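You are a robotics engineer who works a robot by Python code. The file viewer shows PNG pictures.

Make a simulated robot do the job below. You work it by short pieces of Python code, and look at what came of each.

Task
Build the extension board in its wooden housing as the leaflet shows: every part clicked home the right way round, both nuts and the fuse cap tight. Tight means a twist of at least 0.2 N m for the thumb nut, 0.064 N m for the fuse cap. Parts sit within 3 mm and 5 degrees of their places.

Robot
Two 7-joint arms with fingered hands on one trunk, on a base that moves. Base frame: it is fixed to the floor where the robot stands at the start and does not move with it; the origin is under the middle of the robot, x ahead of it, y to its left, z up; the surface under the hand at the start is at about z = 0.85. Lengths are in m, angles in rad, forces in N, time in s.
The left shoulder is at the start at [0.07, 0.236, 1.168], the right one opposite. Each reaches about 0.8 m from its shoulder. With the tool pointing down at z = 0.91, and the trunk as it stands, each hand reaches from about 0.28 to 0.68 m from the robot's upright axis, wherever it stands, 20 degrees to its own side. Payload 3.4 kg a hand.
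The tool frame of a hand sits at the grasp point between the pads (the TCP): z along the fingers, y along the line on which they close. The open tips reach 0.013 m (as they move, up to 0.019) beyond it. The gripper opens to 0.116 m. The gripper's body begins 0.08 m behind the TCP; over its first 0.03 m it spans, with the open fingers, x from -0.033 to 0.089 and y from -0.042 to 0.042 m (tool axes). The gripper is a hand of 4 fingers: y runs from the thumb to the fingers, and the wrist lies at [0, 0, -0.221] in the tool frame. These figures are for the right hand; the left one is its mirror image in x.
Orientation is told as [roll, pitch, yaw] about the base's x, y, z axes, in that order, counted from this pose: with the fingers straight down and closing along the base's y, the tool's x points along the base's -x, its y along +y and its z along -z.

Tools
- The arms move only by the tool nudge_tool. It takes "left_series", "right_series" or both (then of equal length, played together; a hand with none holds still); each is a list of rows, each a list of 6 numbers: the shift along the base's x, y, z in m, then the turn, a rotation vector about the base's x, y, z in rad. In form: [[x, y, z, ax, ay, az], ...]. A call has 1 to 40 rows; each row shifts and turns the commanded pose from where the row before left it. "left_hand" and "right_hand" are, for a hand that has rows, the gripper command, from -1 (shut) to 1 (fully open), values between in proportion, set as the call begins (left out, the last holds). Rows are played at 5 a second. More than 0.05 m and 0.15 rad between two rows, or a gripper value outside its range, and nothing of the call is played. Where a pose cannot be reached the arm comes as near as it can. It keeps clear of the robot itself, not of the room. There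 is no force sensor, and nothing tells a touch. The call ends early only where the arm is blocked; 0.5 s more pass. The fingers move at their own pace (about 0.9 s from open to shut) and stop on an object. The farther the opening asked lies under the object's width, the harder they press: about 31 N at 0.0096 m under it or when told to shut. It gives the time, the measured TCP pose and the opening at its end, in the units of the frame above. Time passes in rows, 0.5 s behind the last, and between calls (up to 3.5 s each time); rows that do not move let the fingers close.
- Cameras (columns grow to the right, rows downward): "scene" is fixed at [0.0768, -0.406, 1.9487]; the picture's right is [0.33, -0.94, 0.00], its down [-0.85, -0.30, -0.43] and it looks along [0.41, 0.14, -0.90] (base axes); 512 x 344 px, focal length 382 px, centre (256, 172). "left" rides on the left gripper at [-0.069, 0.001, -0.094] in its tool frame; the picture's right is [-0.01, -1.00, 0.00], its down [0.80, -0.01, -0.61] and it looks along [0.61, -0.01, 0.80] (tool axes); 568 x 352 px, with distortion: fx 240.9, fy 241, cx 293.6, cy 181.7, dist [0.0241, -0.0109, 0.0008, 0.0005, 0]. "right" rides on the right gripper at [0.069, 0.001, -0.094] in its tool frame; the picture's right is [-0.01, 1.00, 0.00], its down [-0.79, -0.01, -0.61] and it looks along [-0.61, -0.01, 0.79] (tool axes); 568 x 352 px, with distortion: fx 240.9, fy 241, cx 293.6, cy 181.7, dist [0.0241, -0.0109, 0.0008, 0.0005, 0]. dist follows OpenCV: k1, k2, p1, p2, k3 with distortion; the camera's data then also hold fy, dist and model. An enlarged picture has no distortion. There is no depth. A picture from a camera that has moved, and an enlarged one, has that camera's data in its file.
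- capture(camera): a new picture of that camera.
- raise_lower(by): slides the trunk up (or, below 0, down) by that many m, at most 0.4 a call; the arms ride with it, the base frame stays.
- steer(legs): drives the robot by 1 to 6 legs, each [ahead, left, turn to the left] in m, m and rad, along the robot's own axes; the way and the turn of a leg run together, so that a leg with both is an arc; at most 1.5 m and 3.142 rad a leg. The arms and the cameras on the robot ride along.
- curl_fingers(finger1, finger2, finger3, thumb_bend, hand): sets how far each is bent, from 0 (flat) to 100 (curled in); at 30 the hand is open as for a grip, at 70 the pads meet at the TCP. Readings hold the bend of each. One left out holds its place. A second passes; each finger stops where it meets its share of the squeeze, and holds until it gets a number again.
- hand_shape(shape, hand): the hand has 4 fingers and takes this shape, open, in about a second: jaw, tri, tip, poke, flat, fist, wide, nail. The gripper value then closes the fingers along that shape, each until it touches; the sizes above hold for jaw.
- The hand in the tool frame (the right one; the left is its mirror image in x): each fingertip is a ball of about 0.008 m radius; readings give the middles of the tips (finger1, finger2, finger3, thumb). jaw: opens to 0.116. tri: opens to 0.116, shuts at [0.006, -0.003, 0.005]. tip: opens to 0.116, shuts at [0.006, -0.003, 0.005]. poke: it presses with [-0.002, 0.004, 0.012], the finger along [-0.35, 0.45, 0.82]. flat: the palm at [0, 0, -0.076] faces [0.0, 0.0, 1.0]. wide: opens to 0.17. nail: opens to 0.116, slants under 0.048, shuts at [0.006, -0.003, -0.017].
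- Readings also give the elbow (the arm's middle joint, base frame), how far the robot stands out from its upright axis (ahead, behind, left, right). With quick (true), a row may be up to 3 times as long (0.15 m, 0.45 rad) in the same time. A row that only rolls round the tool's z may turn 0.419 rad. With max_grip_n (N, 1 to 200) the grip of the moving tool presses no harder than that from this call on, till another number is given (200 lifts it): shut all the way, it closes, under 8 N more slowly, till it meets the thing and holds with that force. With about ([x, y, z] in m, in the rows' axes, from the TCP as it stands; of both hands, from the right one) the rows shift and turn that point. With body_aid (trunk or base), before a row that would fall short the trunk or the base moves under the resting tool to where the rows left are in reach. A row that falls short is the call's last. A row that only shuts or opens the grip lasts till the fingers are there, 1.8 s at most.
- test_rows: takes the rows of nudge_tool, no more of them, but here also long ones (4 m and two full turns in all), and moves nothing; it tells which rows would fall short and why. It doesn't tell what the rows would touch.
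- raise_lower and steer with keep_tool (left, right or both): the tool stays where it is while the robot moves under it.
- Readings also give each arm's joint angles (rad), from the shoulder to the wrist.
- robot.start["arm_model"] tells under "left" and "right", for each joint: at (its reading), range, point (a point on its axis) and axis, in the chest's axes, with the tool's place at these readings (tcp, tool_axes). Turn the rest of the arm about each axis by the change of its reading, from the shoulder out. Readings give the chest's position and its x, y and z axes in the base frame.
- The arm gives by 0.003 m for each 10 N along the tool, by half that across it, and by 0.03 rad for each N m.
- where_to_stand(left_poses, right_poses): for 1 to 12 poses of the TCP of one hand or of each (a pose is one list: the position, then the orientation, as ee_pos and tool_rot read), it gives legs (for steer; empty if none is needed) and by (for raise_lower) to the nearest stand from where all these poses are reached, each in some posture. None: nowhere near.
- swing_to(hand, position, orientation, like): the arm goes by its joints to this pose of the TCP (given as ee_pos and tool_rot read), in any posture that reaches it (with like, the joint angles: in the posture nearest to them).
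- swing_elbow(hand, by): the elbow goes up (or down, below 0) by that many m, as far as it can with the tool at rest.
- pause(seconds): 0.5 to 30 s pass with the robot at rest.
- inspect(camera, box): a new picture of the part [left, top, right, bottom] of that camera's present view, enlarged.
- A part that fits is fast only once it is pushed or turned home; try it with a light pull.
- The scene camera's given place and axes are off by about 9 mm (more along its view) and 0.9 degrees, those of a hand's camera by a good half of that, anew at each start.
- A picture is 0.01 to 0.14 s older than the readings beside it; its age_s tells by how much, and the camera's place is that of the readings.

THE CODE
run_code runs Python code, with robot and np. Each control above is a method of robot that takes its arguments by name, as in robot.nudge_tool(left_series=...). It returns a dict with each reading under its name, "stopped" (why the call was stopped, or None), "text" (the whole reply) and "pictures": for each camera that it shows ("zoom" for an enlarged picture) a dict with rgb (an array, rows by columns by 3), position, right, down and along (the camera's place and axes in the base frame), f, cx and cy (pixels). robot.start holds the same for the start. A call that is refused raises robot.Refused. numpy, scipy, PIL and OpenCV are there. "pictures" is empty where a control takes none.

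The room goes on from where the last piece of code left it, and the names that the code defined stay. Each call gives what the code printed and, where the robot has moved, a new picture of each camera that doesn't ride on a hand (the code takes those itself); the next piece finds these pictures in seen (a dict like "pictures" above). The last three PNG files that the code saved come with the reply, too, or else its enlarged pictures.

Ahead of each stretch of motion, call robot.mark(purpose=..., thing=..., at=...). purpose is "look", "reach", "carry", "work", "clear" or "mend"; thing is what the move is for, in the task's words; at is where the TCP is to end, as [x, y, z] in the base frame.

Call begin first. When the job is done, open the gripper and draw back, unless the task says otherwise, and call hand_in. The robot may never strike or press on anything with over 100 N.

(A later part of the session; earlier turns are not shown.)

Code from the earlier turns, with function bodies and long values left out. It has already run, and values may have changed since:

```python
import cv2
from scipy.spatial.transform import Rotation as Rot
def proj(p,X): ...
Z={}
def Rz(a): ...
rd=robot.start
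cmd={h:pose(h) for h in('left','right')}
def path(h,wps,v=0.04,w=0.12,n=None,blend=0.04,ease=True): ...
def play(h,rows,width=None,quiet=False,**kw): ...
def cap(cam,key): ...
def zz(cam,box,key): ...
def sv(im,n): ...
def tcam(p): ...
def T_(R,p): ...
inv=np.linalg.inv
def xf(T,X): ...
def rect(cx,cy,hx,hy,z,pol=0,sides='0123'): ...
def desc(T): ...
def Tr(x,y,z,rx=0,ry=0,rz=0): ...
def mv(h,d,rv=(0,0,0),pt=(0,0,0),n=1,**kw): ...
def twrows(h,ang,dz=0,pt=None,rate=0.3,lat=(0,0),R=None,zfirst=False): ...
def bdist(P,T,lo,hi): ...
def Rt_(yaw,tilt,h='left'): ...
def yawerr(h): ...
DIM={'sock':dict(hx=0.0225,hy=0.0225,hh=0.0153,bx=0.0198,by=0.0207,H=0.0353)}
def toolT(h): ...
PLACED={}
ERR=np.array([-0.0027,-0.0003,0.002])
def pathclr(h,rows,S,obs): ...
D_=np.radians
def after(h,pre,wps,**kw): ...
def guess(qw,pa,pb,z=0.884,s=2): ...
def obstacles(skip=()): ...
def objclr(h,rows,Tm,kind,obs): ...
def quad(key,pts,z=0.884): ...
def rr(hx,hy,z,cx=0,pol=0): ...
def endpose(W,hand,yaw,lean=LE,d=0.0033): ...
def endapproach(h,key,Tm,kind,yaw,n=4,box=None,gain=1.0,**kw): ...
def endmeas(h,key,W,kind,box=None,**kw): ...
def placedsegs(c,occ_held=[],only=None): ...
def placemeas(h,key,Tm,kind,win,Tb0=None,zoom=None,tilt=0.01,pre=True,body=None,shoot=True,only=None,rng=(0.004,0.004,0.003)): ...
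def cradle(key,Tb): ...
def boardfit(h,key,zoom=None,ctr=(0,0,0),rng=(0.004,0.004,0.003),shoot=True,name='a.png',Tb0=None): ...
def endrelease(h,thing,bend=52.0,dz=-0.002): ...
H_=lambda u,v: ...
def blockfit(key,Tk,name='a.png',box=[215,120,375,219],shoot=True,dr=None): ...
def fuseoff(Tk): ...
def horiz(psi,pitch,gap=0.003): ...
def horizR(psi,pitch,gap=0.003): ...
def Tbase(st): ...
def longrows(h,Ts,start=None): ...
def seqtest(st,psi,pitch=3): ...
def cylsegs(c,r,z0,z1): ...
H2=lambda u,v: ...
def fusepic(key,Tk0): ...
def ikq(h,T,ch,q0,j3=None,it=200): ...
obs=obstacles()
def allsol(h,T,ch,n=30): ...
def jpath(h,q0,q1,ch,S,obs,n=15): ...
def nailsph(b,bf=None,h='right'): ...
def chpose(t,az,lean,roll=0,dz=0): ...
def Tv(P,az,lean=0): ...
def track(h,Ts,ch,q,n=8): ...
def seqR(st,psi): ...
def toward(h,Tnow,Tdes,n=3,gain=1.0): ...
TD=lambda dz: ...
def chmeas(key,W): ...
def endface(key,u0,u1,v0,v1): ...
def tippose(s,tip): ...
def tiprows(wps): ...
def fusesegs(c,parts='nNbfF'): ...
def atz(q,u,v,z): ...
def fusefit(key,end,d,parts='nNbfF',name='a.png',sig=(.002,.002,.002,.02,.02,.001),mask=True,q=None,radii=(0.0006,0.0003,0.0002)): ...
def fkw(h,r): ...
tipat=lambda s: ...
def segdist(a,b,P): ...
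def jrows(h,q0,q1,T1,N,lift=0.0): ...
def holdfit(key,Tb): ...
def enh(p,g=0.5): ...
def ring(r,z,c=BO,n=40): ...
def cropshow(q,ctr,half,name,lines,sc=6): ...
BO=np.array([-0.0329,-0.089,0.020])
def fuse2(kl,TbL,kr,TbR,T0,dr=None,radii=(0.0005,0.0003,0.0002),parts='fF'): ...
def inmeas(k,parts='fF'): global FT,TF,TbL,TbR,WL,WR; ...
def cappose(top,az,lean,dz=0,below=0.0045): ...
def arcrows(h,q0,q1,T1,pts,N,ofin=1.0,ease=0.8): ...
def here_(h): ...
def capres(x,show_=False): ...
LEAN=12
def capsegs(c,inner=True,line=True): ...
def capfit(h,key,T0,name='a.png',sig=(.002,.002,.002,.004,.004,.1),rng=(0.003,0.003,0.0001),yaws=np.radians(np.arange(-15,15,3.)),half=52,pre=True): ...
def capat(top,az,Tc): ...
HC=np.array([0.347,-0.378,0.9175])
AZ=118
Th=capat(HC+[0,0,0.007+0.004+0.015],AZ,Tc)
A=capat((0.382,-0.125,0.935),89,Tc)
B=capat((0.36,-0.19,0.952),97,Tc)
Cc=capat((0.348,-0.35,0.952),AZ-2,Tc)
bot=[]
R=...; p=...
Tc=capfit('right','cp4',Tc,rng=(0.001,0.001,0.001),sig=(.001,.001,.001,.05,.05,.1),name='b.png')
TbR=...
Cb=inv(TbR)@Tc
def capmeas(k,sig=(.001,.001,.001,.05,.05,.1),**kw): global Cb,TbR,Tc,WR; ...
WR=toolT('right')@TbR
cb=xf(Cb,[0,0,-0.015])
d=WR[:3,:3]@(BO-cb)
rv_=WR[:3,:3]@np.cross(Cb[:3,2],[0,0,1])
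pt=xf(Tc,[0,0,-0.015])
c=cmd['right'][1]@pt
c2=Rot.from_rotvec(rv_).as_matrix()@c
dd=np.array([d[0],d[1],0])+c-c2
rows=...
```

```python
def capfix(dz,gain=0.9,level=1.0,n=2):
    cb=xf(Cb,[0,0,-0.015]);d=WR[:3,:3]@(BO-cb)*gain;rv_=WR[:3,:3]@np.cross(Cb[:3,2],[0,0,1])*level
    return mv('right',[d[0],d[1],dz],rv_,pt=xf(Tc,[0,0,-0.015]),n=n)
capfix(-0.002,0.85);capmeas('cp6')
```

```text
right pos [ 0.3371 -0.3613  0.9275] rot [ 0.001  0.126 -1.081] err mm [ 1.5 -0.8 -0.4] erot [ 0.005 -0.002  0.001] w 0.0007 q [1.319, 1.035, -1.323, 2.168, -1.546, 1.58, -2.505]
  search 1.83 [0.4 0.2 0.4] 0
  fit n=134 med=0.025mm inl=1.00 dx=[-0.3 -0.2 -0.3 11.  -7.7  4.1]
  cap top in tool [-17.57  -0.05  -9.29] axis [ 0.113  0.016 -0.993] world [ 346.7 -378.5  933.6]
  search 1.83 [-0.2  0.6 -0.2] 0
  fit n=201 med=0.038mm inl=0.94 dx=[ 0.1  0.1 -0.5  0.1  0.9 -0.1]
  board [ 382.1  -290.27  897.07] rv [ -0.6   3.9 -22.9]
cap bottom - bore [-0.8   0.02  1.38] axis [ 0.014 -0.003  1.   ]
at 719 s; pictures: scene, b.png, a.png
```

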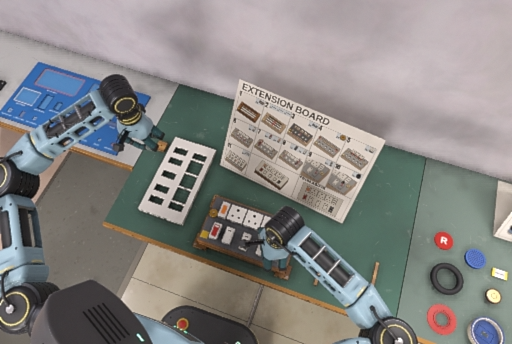

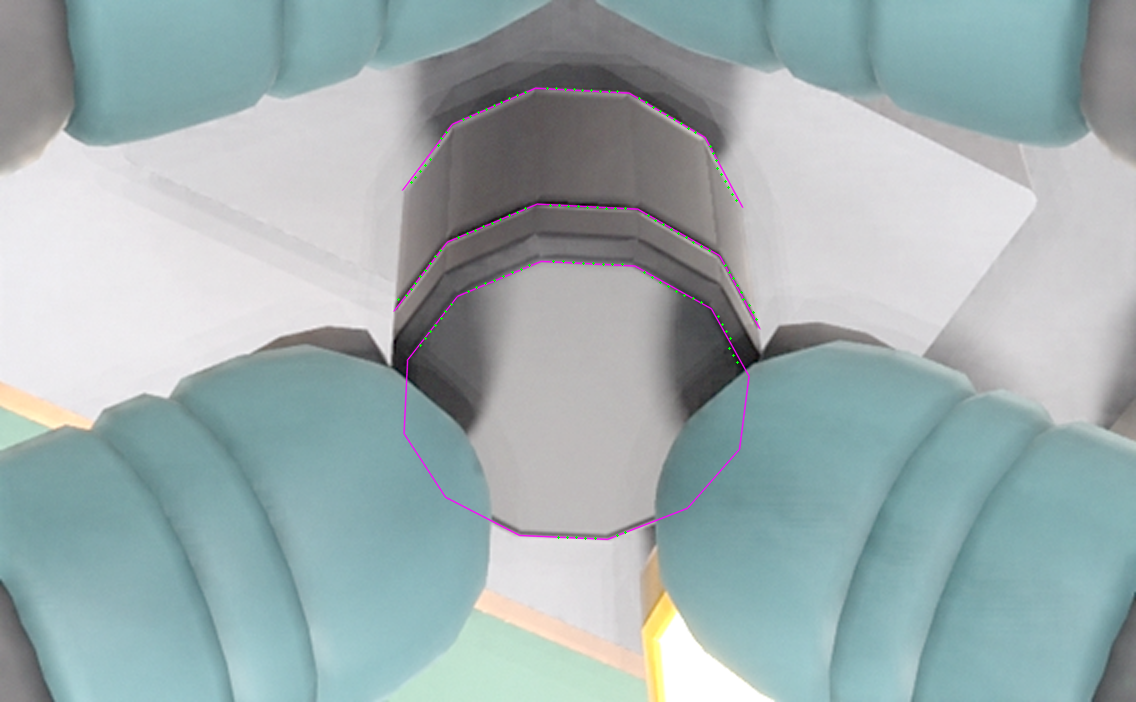

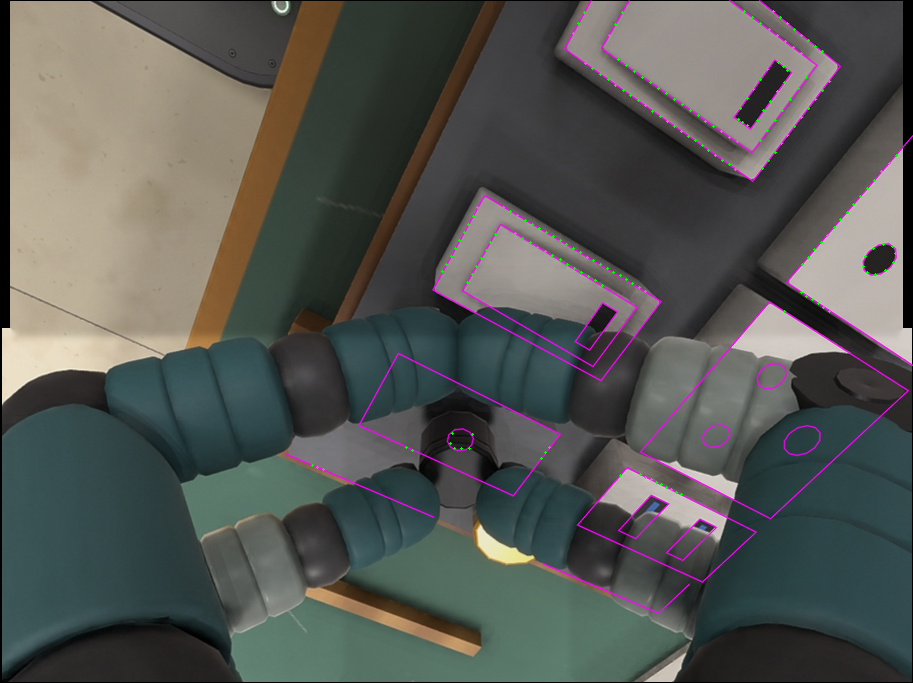

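```python
play('right',[[0.0007,0,-0.0008,0,0,0],[0,0,-0.0014,0,0,0],[0,0,-0.0012,0,0,0]]);print(rd['right_fingertips']);capmeas('cp7')
```

```text
right pos [ 0.3387 -0.3621  0.9248] rot [ 0.005  0.124 -1.081] err mm [ 2.4 -1.6  0.3] erot [ 0.005 -0.006  0.   ] w 0.0008 q [1.318, 1.03, -1.326, 2.164, -1.552, 1.576, -2.503]
[[0.0187, 0.0068, -0.0183], [-0.0194, 0.0118, -0.0175], [-0.0192, -0.0108, -0.0169], [0.0188, -0.0059, -0.0176]]
  search 1.87 [-0.2  0.   0. ] 9
  fit n=134 med=0.021mm inl=1.00 dx=[ -0.4   0.2  -0.6 -11.3  -9.8 -68.8]
  cap top in tool [-18.24  -0.11  -8.79] axis [ 0.101  0.008 -0.995] world [ 347.5 -378.8  931.9]
  search 1.82 [ 0.2 -0.6  1. ] 0
  fit n=190 med=0.035mm inl=0.96 dx=[ 0.1  0.1 -0.5  1.3 -1.9 -1.4]
  board [ 382.48 -290.78  897.72] rv [  0.7   2.  -24.2]
cap bottom - bore [-0.22  0.43 -0.79] axis [ 0.012 -0.017  1.   ]
at 720 s; pictures: scene, b.png, a.png
```

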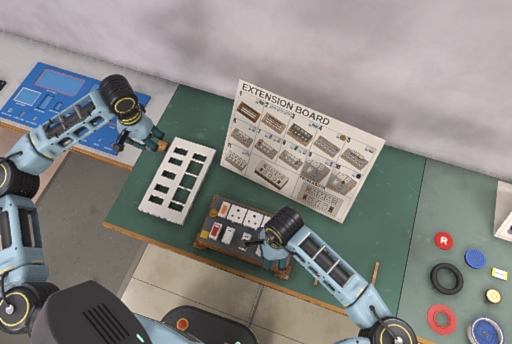

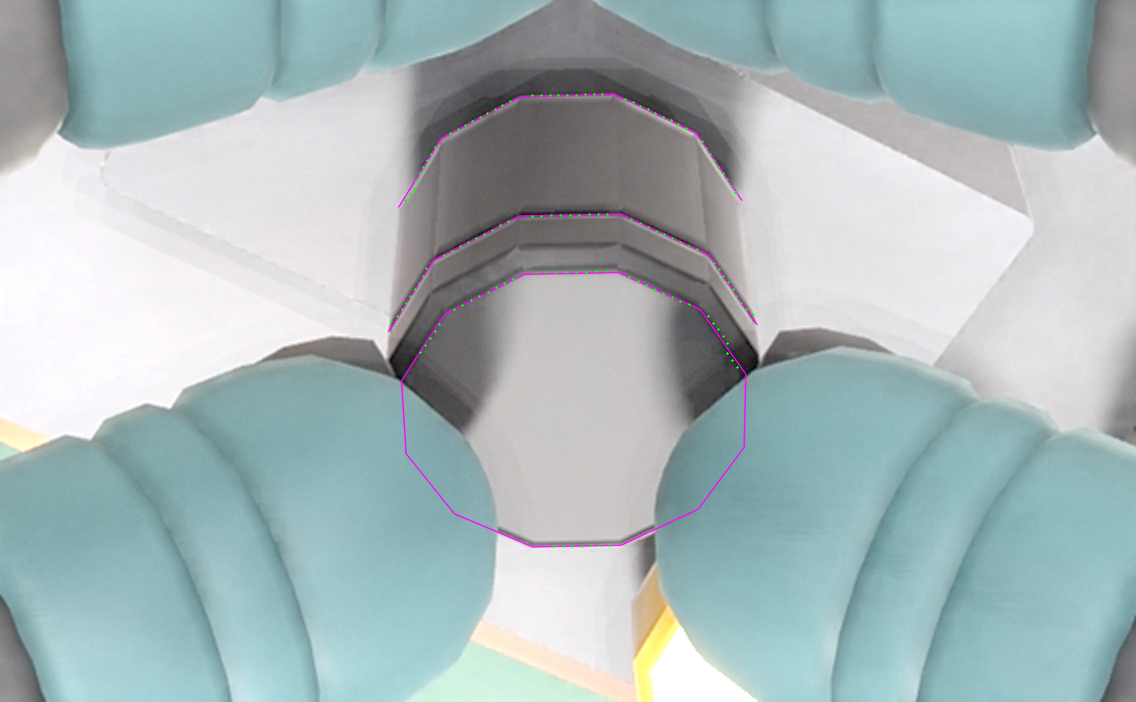

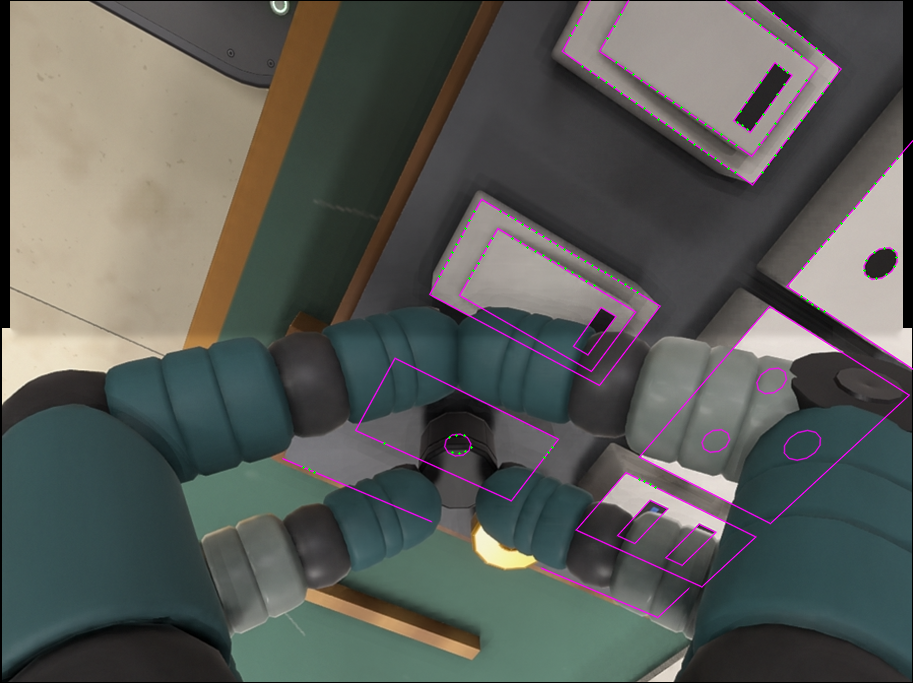

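```python
play('right',[[0,0,-0.001,0,0,0],[0,0,-0.001,0,0,0]]);print(rd['right_fingertips']);capmeas('cp8')
```

```text
right pos [ 0.3382 -0.36    0.9245] rot [ 0.004  0.121 -1.079] err mm [1.9 0.5 2. ] erot [ 0.002 -0.007  0.002] w 0.0014 q [1.316, 1.028, -1.328, 2.164, -1.557, 1.576, -2.503]
[[0.0187, 0.0068, -0.0183], [-0.0194, 0.0118, -0.0175], [-0.0189, -0.0109, -0.0184], [0.0188, -0.0059, -0.0176]]
  search 1.86 [0.2 0.2 0.8] 3
  fit n=136 med=0.017mm inl=1.00 dx=[ -0.3   0.   -0.3  -2.2  -4.9 -53.1]
  cap top in tool [-18.32  -0.28  -9.27] axis [ 0.095  0.007 -0.995] world [ 347.4 -377.9  931.7]
  search 1.83 [-0.2  1.  -0.6] 0
  fit n=190 med=0.038mm inl=0.95 dx=[-0.  -0.   0.5  0.5  0.6  0.4]
  board [ 382.26 -289.8   897.65] rv [  1.1   2.6 -23.9]
cap bottom - bore [-0.17  0.4  -0.97] axis [ 0.013 -0.02   1.   ]
at 721 s; pictures: scene, b.png, a.png
```

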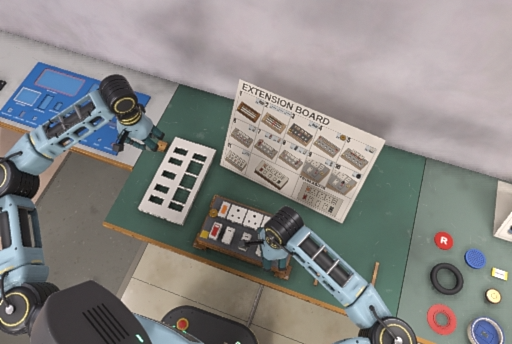

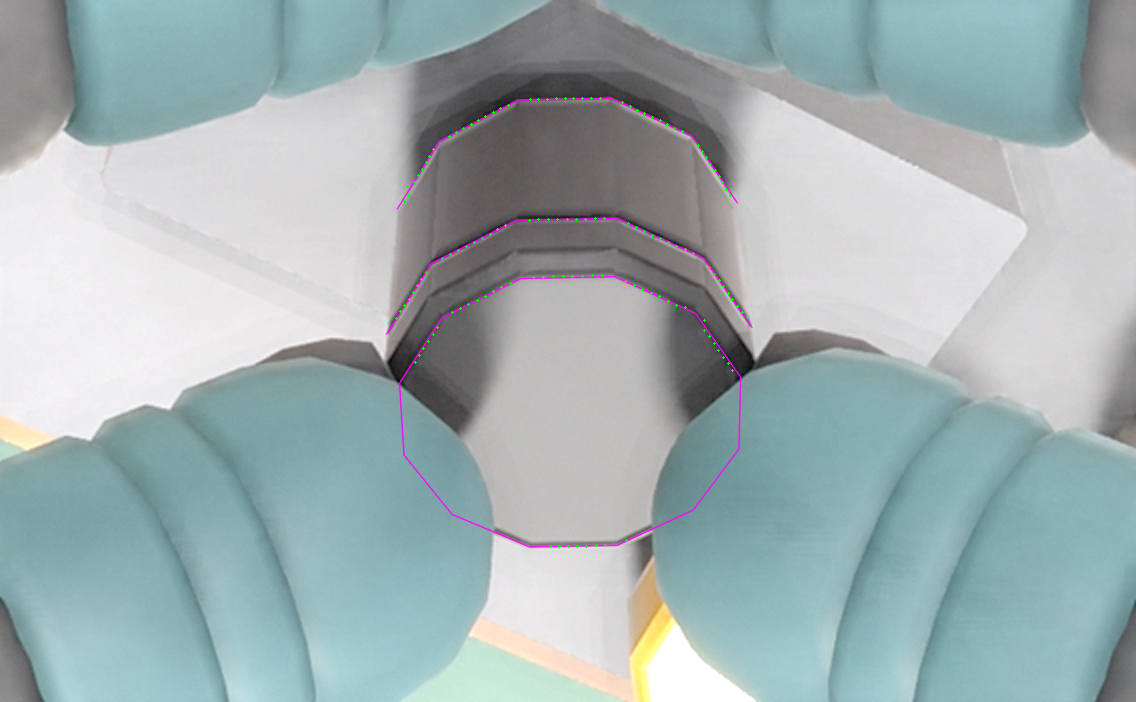

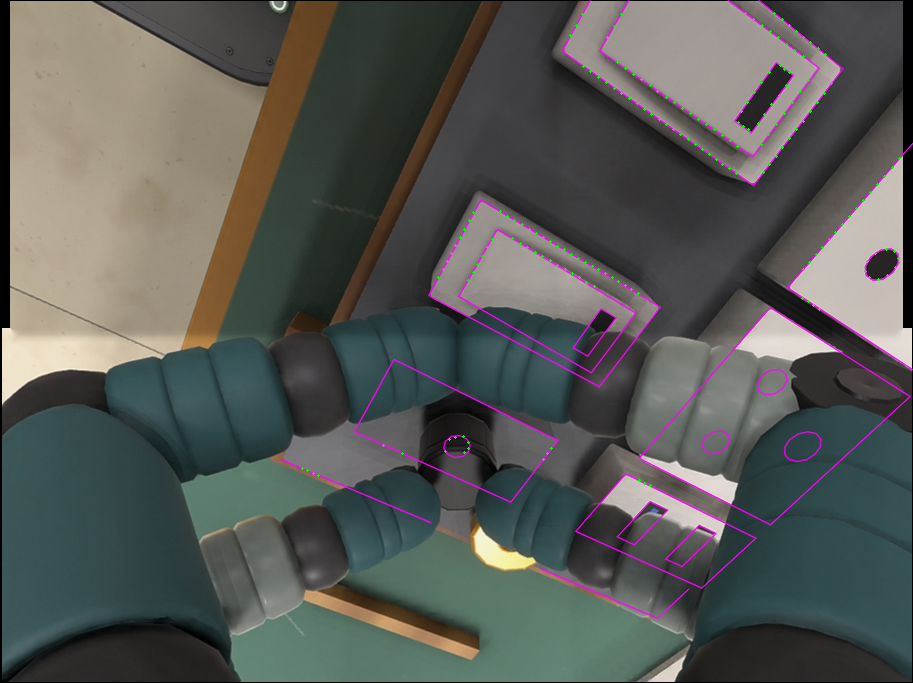

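```python
P=cmd['right'][0];pt=Tc[:3,3].copy()
rows=twrows('right',-D_(135),dz=0.0008,pt=pt,rate=0.125)
print(len(rows),np.abs(np.array(rows)).max(0),pathclr('right',rows,nailsph(0.012,0.005),{k:v for k,v in obs.items() if k not in('fuse',)}))
robot.mark(purpose='work',thing='fuse cap',at=[float(x) for x in P+np.sum(rows,0)[:3]])
play('right',rows,max_grip_n=12);print(rd['right_fingertips'],yawerr('right'));capmeas('cp9')
```

```text
21 [0.0024 0.0024 0.     0.     0.     0.124 ] {'b3': 20.5, 's3': 17.5, 's3_top': 13.5, 'b4': 19.6, 's4': 12.8, 's4_top': 8.7}
right pos [ 0.365  -0.3836  0.9244] rot [-0.001  0.126  2.844] err mm [ 1.4 -0.   1.1] erot [-0.003 -0.003 -0.001] w 0.0013 q [1.307, 1.019, -1.314, 2.206, -1.775, 1.649, -0.112]
[[0.0187, 0.0061, -0.0187], [-0.0194, 0.0118, -0.0175], [-0.0189, -0.0109, -0.0184], [0.0192, -0.004, -0.0186]] 0.0003708472199306392
  search 1.89 [0.2 0.2 0.2] 3
  fit n=134 med=0.020mm inl=1.00 dx=[  0.1  -0.    0.1  -2.6   7.1 -27.3]
  cap top in tool [-18.07  -0.53  -9.54] axis [ 0.101  0.003 -0.995] world [ 346.1 -379.3  930.4]
  search 1.88 [-1.4 -0.6 -0.6] 0
  fit n=262 med=0.050mm inl=0.88 dx=[ 0.1 -0.2  0.   2.2 -2.3  1.5]
  board [ 380.92 -290.5   897.32] rv [  3.3   0.3 -22.4]
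cap bottom - bore [ 0.41 -0.51 -1.62] axis [-0.025  0.007  1.   ]
at 725 s; pictures: scene, b.png, a.png
```

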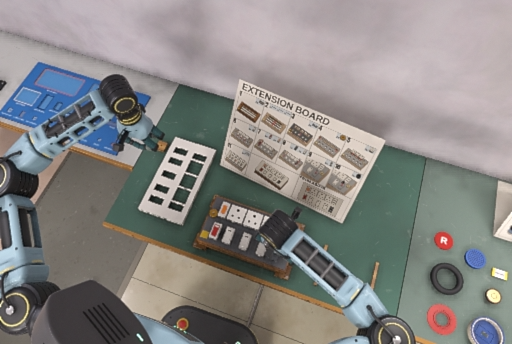

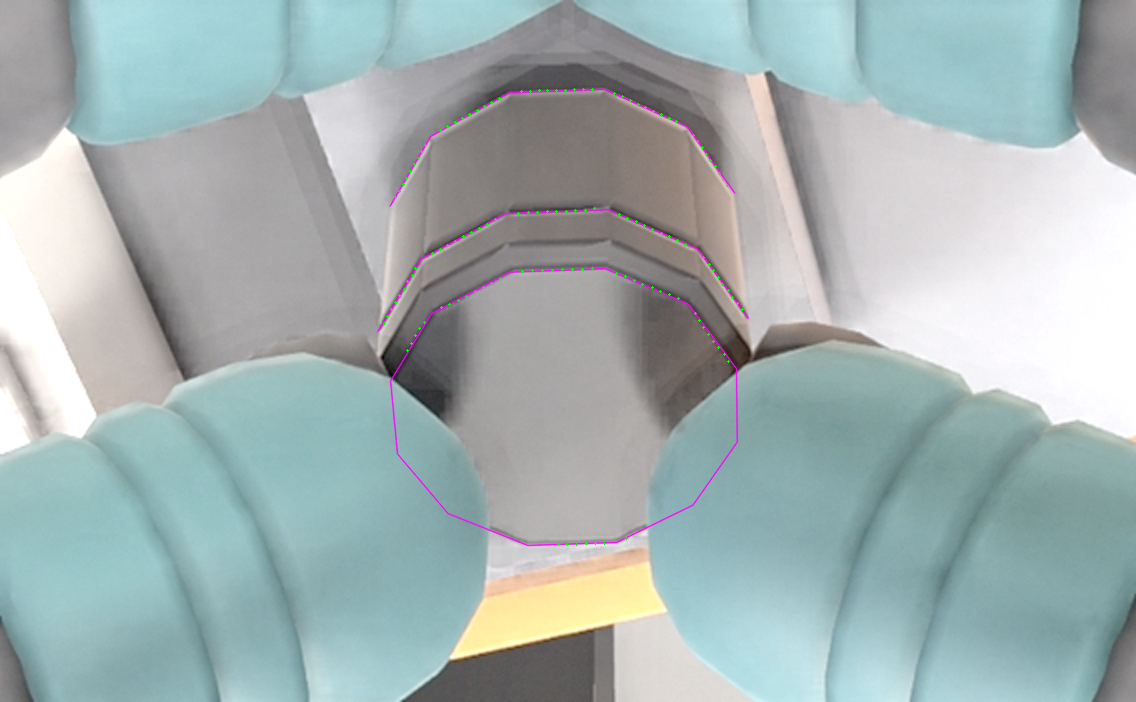

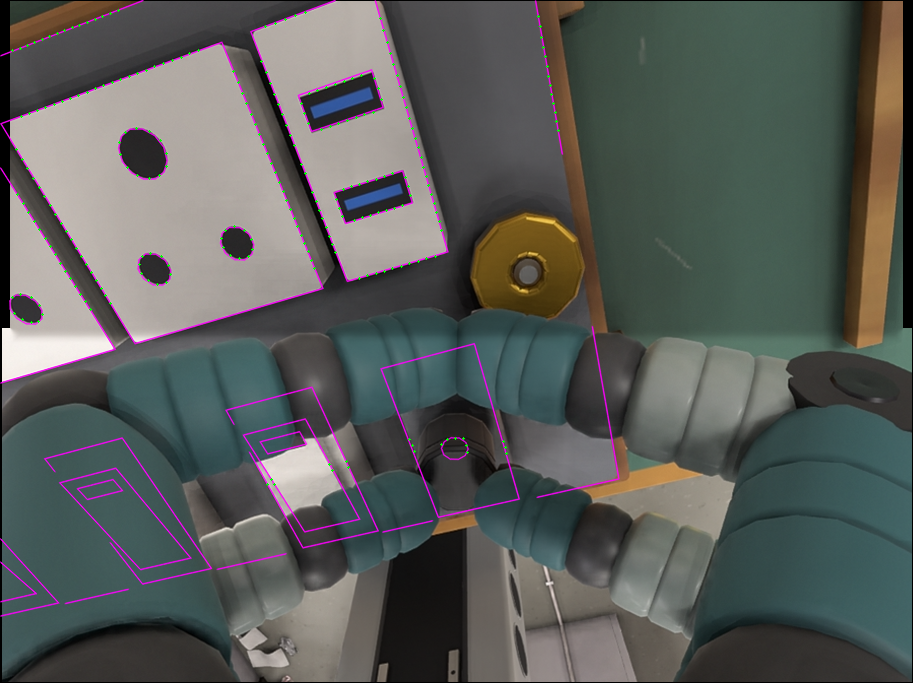

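```python
def capturn(deg,dz,rate=0.2,**kw):
    P=cmd['right'][0];rows=twrows('right',-D_(deg),dz=dz,pt=Tc[:3,3].copy(),rate=rate)
    robot.mark(purpose='work',thing='fuse cap',at=[float(x) for x in P+np.sum(rows,0)[:3]])
    play('right',rows,quick=rate>0.14,**kw);print(rd['right_fingertips'],'yaw lag',round(yawerr('right'),4))
capturn(160,-0.0005,rate=0.18);capmeas('cp10')
```

```text
right pos [ 0.3299 -0.3783  0.9232] rot [-0.003  0.117  0.058] err mm [ 3.6 -0.3  0.4] erot [-0.    -0.006  0.006] w 0.0012 q [1.292, 0.99, -1.297, 2.142, -1.56, 1.73, 2.662]
[[0.0187, 0.0061, -0.0187], [-0.0194, 0.0118, -0.0175], [-0.0189, -0.0109, -0.0184], [0.0192, -0.004, -0.0186]] yaw lag 0.0056
  search 1.84 [-0.2  0.  -0.8] 0
  fit n=131 med=0.015mm inl=1.00 dx=[ 0.4 -0.2  0.8  3.2 16.   1.1]
  cap top in tool [-17.84  -0.44  -9.48] axis [ 0.117  0.001 -0.993] world [ 347.3 -378.6  930.4]
  search 1.88 [1.  0.2 0.6] 0
  fit n=202 med=0.058mm inl=0.88 dx=[ 0.3  0.1 -0.3 -7.3 -1.2  1.2]
  board [ 382.2  -290.32  897.11] rv [ -4.   -0.8 -21.2]
cap bottom - bore [-0.05 -0.14 -2.07] axis [-0.  0.  1.]
at 730 s; pictures: scene, b.png, a.png
```

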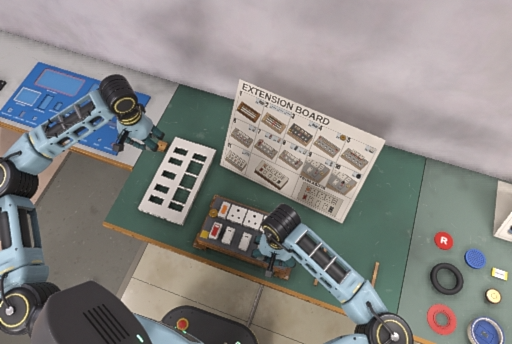

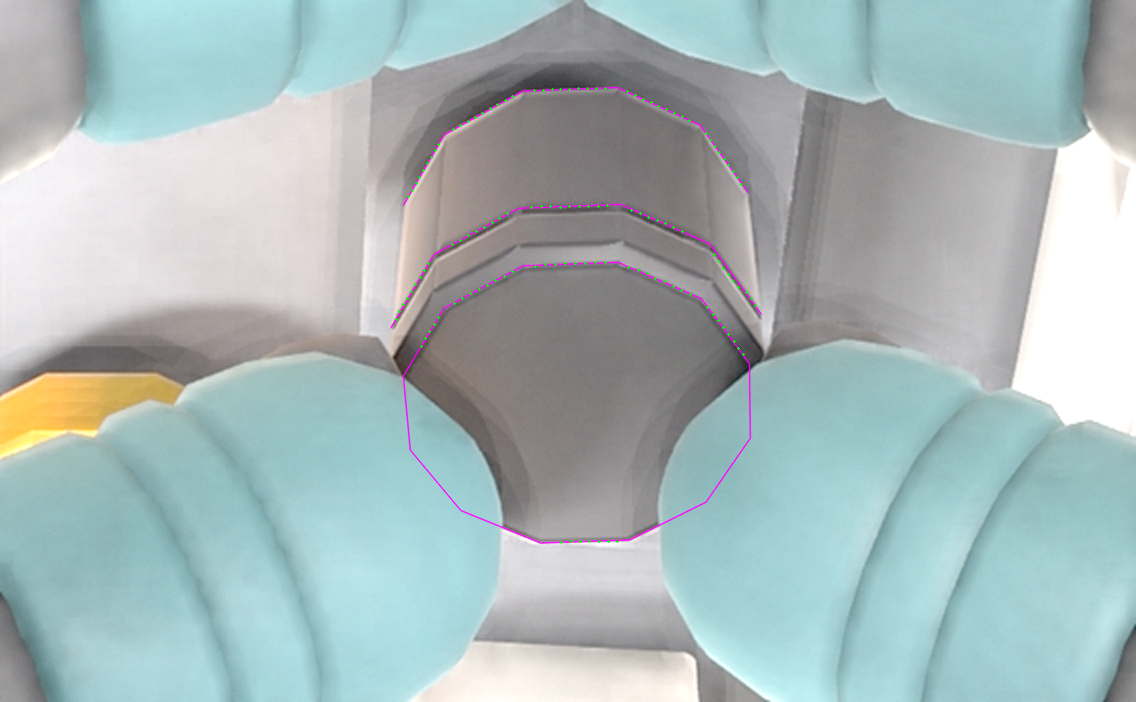

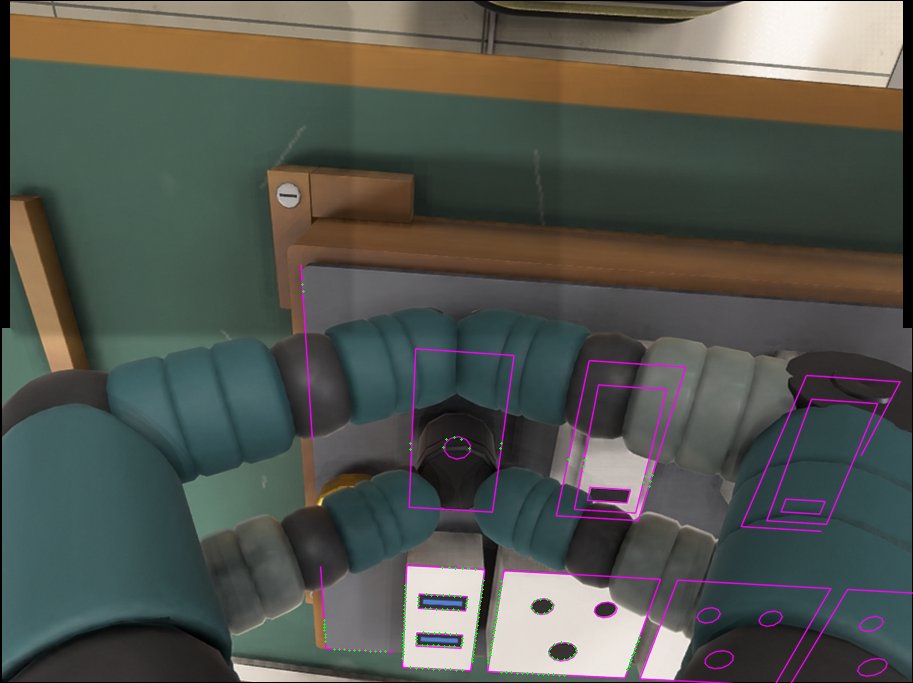

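```python
CT=np.array([-0.0188,-0.0005,-0.0100])   # where the cap's top is to sit in the tool frame
def capback(deg,lean,rate=0.36):
    P=cmd['right'][0];robot.mark(purpose='work',thing='fuse cap',at=[float(x) for x in P])
    play('right',[[0,0,0.001,0,0,0]],width=0.024,quiet=True);f=np.array(rd['right_fingertips']);assert f[1,1]-f[2,1]>0.034,f
    p,R=cmd['right'];W=toolT('right')@Tc;top=xf(WR,BO+[0,0,xf(Cb,[0,0,0])[2]-BO[2]])
    az0=np.arctan2(R[1,0],R[0,0]);l0=np.arcsin(R[2,0]);c0=p+R@Tc[:3,3];c1=top-ERR
    N=int(np.ceil(D_(deg)/rate))+2;wt=np.ones(N);wt[0]=wt[-1]=0.3;wt[1]=wt[-2]=0.7;rows=[]
    R1=Rt_(az0+D_(deg)+np.pi,D_(-lean),'right');tilt=Rot.from_matrix(Rz(-D_(deg))@R1@R.T).as_rotvec();R0_=R
    for s in np.cumsum(wt)/wt.sum():
        R2=Rz(D_(deg)*s)@Rot.from_rotvec(tilt*s).as_matrix()@R0_;p2=c0+s*(c1-c0)-R2@(Tc[:3,3]+s*(CT-Tc[:3,3]))
        rows.append([float(x) for x in np.r_[p2-p,Rot.from_matrix(R2@R.T).as_rotvec()]]);p,R=p2,R2
    c=pathclr('right',rows,nailsph(0.02),{k:v for k,v in obs.items() if k!='fuse'});assert min(c.values())>4,c
    play('right',rows,quick=True);return W
ERR=np.array([0.0025,-0.0005,-0.001])    # the arm's usual offset from its command here
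W=capback(300,-2)
Tc=inv(toolT('right'))@W;Tc=Tc@Tr(0,0,0,0,0,D_(300));Tc[:3,3]=xf(inv(toolT('right')),xf(WR,BO+[0,0,0.013]))
Tc=capfit('right','cp11',Tc,rng=(0.003,0.003,0.001),sig=(.002,.002,.002,.01,.01,.1),name='b.png');capmeas('cp11',pre=False)
```

```text
right pos [ 0.3395 -0.3651  0.9182] rot [ 0.003 -0.034 -0.997] err mm [ 4.2 -2.9 -2.5] erot [ 0.002 -0.002 -0.002] w 0.0235 q [1.379, 0.974, -1.414, 2.215, -1.676, 1.637, -2.478]
  search 1.74 [-1.6  0.  -1. ] 0
  fit n=184 med=0.052mm inl=1.00 dx=[  0.2  -0.    0.1 -14.5 -14.3   5.3]
  cap top in tool [-17.53  -0.13 -10.3 ] axis [-0.05   0.    -0.999] world [ 348.5 -379.4  929.5]
  fit n=186 med=0.059mm inl=1.00 dx=[ 0.1 -0.   0.1 -2.8 -4.1 -2.4]
  cap top in tool [-17.48  -0.14 -10.36] axis [-0.055 -0.001 -0.998] world [ 348.4 -379.3  929.6]
  search 1.67 [ 0.6 -0.2  0.2] 0
  fit n=205 med=0.036mm inl=0.92 dx=[ 0.  -0.2 -0.1  0.4  4.6 -1.4]
  board [ 382.84 -290.78  897.08] rv [ -3.5   3.9 -22.6]
cap bottom - bore [ 0.34 -0.1  -2.92] axis [ 0.003 -0.021  1.   ]
at 735 s; pictures: scene, b.png, a.png
```

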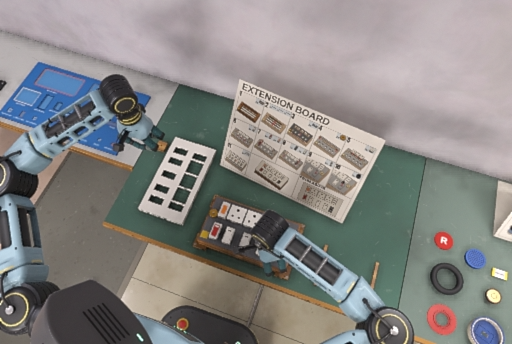

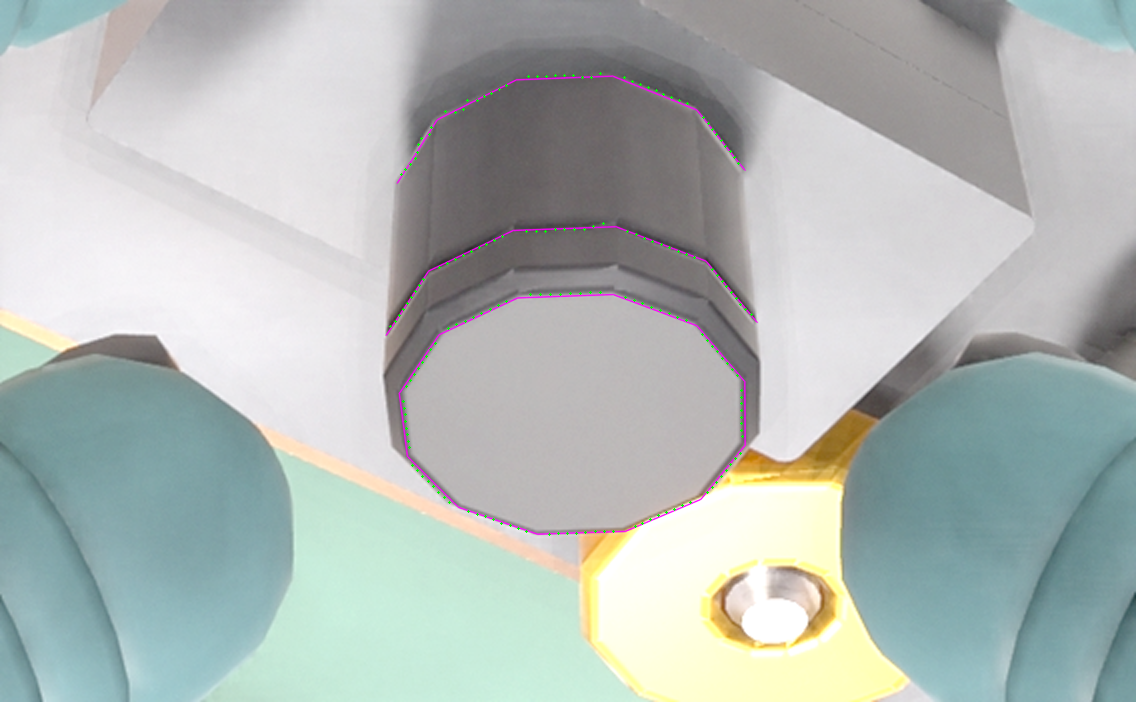

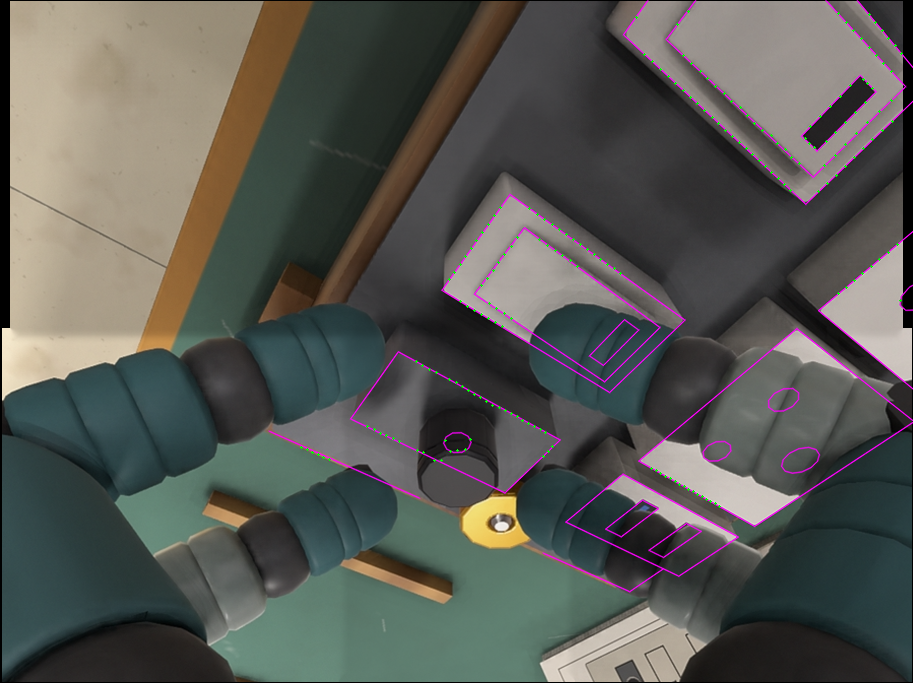

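```python
def captop():
    """height of the cap's top over the collar, from the ray to its middle and the holder's axis"""
    c=xf(inv(TbR),tcam(Z['tmp'])['position']);t=Cb[:3,3];d=t-c;s=((BO-c)[:2]@d[:2])/(d[:2]@d[:2]);X=c+s*d
    a=np.degrees(np.arctan2(Tc[1,0],Tc[0,0]))%30;aw=np.degrees(np.arctan2(Cb[1,0],Cb[0,0]))%30
    print('  top over collar %.2f  (side miss %.2f)  flats in tool %.1f  in board %.1f'%((X[2]-BO[2])*1000,np.linalg.norm((X-BO)[:2])*1000,a,aw))
captop()
R=cmd['right'][1];d=R@(Tc[:3,3]-CT)*[0.7,0.7,0]
play('right',[list(d)+[0,0,0]],width=0.0,max_grip_n=15,quiet=True);Tc[:3,3]-=R.T@d
capturn(150,-0.0006,rate=0.2);capmeas('cp12');captop()
```

```text
top over collar 12.64  (side miss 0.08)  flats in tool 12.4  in board 21.8
right pos [ 0.363  -0.3866  0.9203] rot [ 0.004 -0.026  2.674] err mm [ 2.6 -1.4  0.2] erot [-0.008 -0.006  0.004] w 0.0006 q [1.349, 1.011, -1.358, 2.094, -1.62, 1.641, -0.026]
[[0.0188, 0.0065, -0.0194], [-0.0187, 0.0114, -0.0167], [-0.0189, -0.0105, -0.0167], [0.0189, -0.0048, -0.0185]] yaw lag 0.0059
  search 1.74 [ 1.  -0.6  0. ] 6
  fit n=101 med=0.046mm inl=0.99 dx=[  0.1  -0.1   0.3  12.9  -7.2 -69.3]
  cap top in tool [-17.18  -0.02 -10.7 ] axis [-0.057  0.014 -0.998] world [ 346.6 -380.1  931.2]
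  search 1.85 [-1.4  0.6  0.6] 0
  fit n=197 med=0.053mm inl=0.85 dx=[ 0.   0.6 -0.5  5.6 -3.5 -7. ]
  board [ 381.47 -289.41  897.65] rv [  2.    0.4 -21.6]
cap bottom - bore [ 0.45 -2.47 -1.27] axis [-0.033  0.005  0.999]
  top over collar 12.74  (side miss 2.19)  flats in tool 10.4  in board 24.2
at 740 s; pictures: scene, b.png, a.png
```

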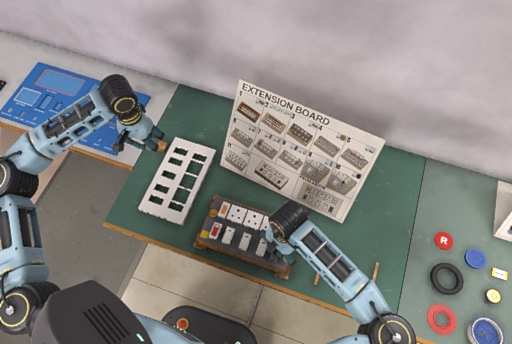

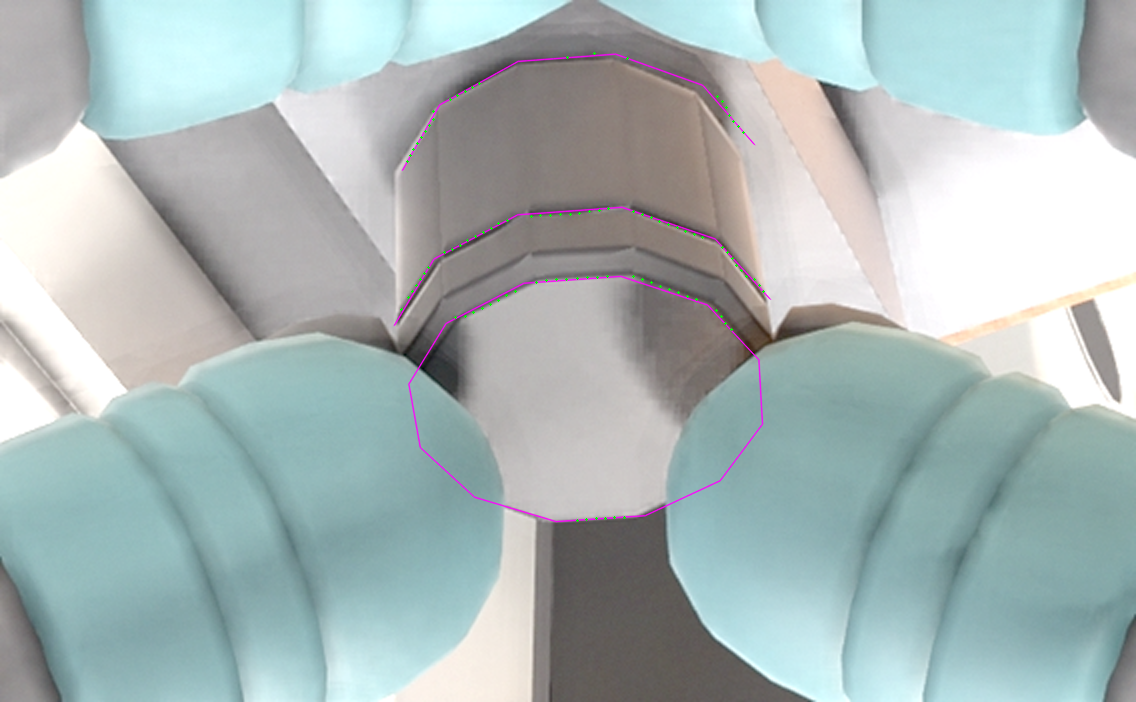

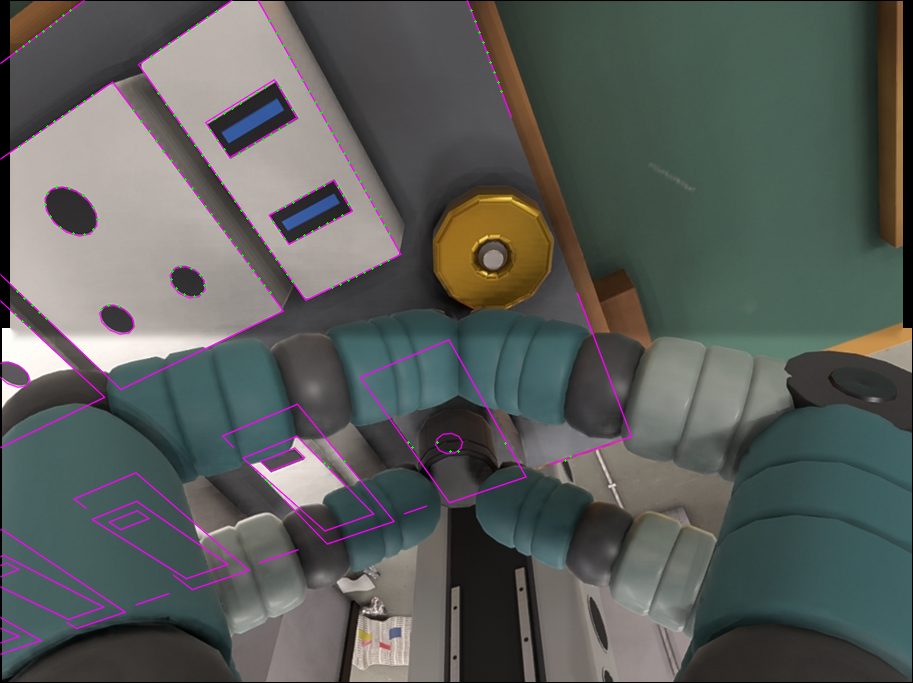

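```python
p=cap('right','tmp');sv(p['rgb'],'a.png')
uv=proj(tcam(p),xf(Tc,[0,0,-0.012]))[0];print(uv)
zz('right',[uv[0]-70,uv[1]-45,uv[0]+70,uv[1]+45],'z1');sv(enh(Z['z1'],0.6)['rgb'],'b.png')
s=cap('scene','sc');uv=proj(s,HC)[0];print(uv)
zz('scene',[uv[0]-60,uv[1]-50,uv[0]+60,uv[1]+30],'z2');sv(Z['z2']['rgb'],'c.png')
```

```text
[295.2496 191.3742]
[278.8804 247.3277]
at 740 s; pictures: a.png, b.png, c.png
```

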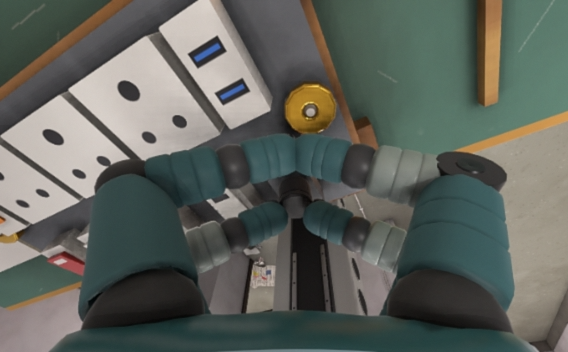

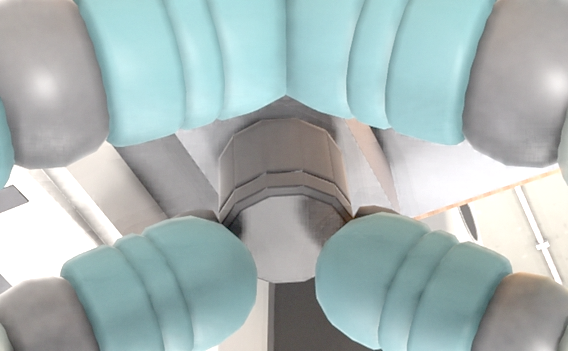

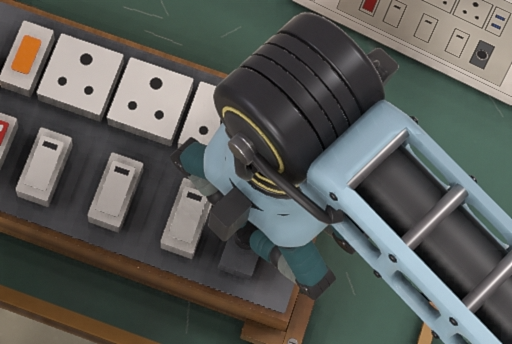

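```python
zz('right',[295-30,191-24,295+30,191+22],'z1');sv(enh(Z['z1'],0.6)['rgb'],'c.png')
capmeas('k9',pre=False);captop()
print(rd['right_fingertips'],rd['right_width'])
```

```text
  fit n=114 med=0.041mm inl=0.98 dx=[ -0.8   0.2  -0.8  28.9  -1.2 -23.5]
  cap top in tool [-17.98   0.08  -9.88] axis [-0.048  0.041 -0.998] world [ 345.8 -379.9  930.4]
  search 1.84 [-0.2 -0.2  0.2] 0
  fit n=197 med=0.052mm inl=0.88 dx=[ 0.2  0.2 -0.2  0.3 -0.4 -0.2]
  board [ 381.49 -289.4   897.66] rv [  2.4  -0.  -21.8]
cap bottom - bore [-0.26 -1.79 -2.03] axis [-0.037 -0.023  0.999]
  top over collar 12.79  (side miss 2.28)  flats in tool 11.8  in board 22.8
[[0.0188, 0.0065, -0.0194], [-0.0187, 0.0114, -0.0167], [-0.0189, -0.0105, -0.0167], [0.0189, -0.0048, -0.0185]] 0.0006
at 740 s; pictures: c.png, b.png, a.png
```

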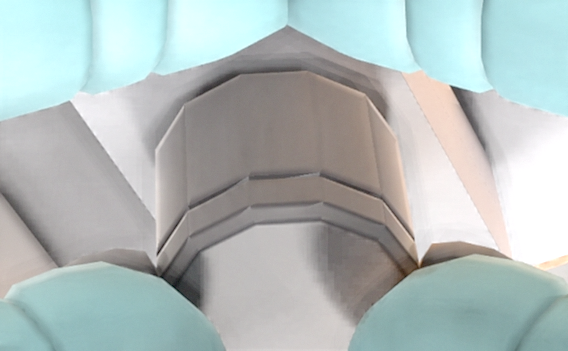

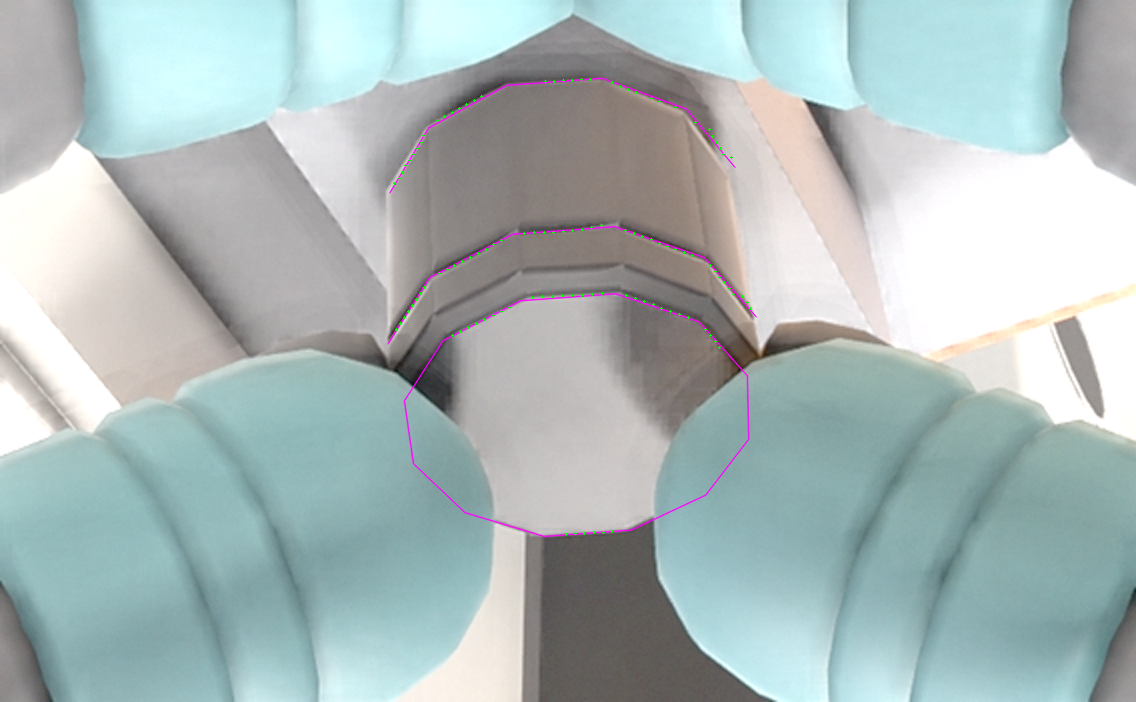

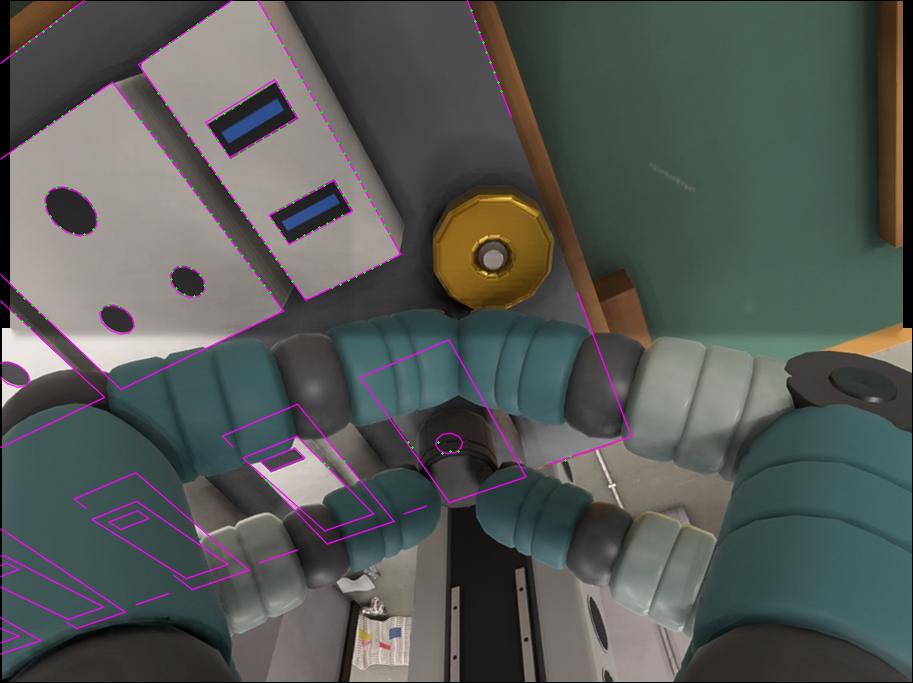

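```python
print(PLACED.keys());k=[k for k,v in PLACED.items() if 'old' in v[0] or 'fuse' in v[0]];print(k,[DIM[PLACED[j][0]] for j in k],[desc(PLACED[j][1]) for j in k])
print({k:v[0] for k,v in PLACED.items()})
zz('right',[295-60,191-30,295+60,191+44],'z1');im=cv2.resize(enh(Z['z1'],0.6)['rgb'],None,fx=2,fy=2,interpolation=cv2.INTER_CUBIC);q=tcam(Z['z1'])
sv(im.copy(),'b.png')
kd,T=PLACED[k[0]];D=DIM[kd]
def ln(im,q,a,b,col=(255,0,255),s=2):
    L=np.linspace(a,b,10);cv2.polylines(im,[np.round(((proj(q,L)+.5)*s-.5)*16).astype(np.int32)],False,col,1,cv2.LINE_AA,4)
for z,col in((0,(255,0,255)),(-0.015,(0,255,255))):
    for s in rect(0,0,D['hx'],D['hy'],z): ln(im,q,xf(TbR@T,np.array(s[0])),xf(TbR@T,np.array(s[1])),col)
sv(im,'a.png')
s=Z['sc'];uv=proj(s,HC)[0]
zz('scene',[uv[0]-28,uv[1]-18,uv[0]+22,uv[1]+18],'z2');sv(enh(Z['z2'],0.6)['rgb'],'c.png')
```

```text
dict_keys(['b2', 'b1', 'b3', 's3', 's2', 's1', 'b0', 's0', 'b4', 's4'])
['s4'] [{'hx': 0.0225, 'hy': 0.011, 'hh': 0.0152, 'bx': 0.0198, 'by': 0.0094, 'H': 0.0351, 'over': 0.005, 'top': <function <lambda> at 0x7f4a0b548680>, 'occ': []}] ['[-32.9 -89.   15. ] rv [0. 0. 0.]']
{'b2': 'sock', 'b1': 'sock', 'b3': 'sock', 's3': 'sw', 's2': 'sw', 's1': 'sw', 'b0': 'lamp', 's0': 'sw', 'b4': 'usb', 's4': 'hold'}
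at 740 s; pictures: b.png, a.png, c.png
```

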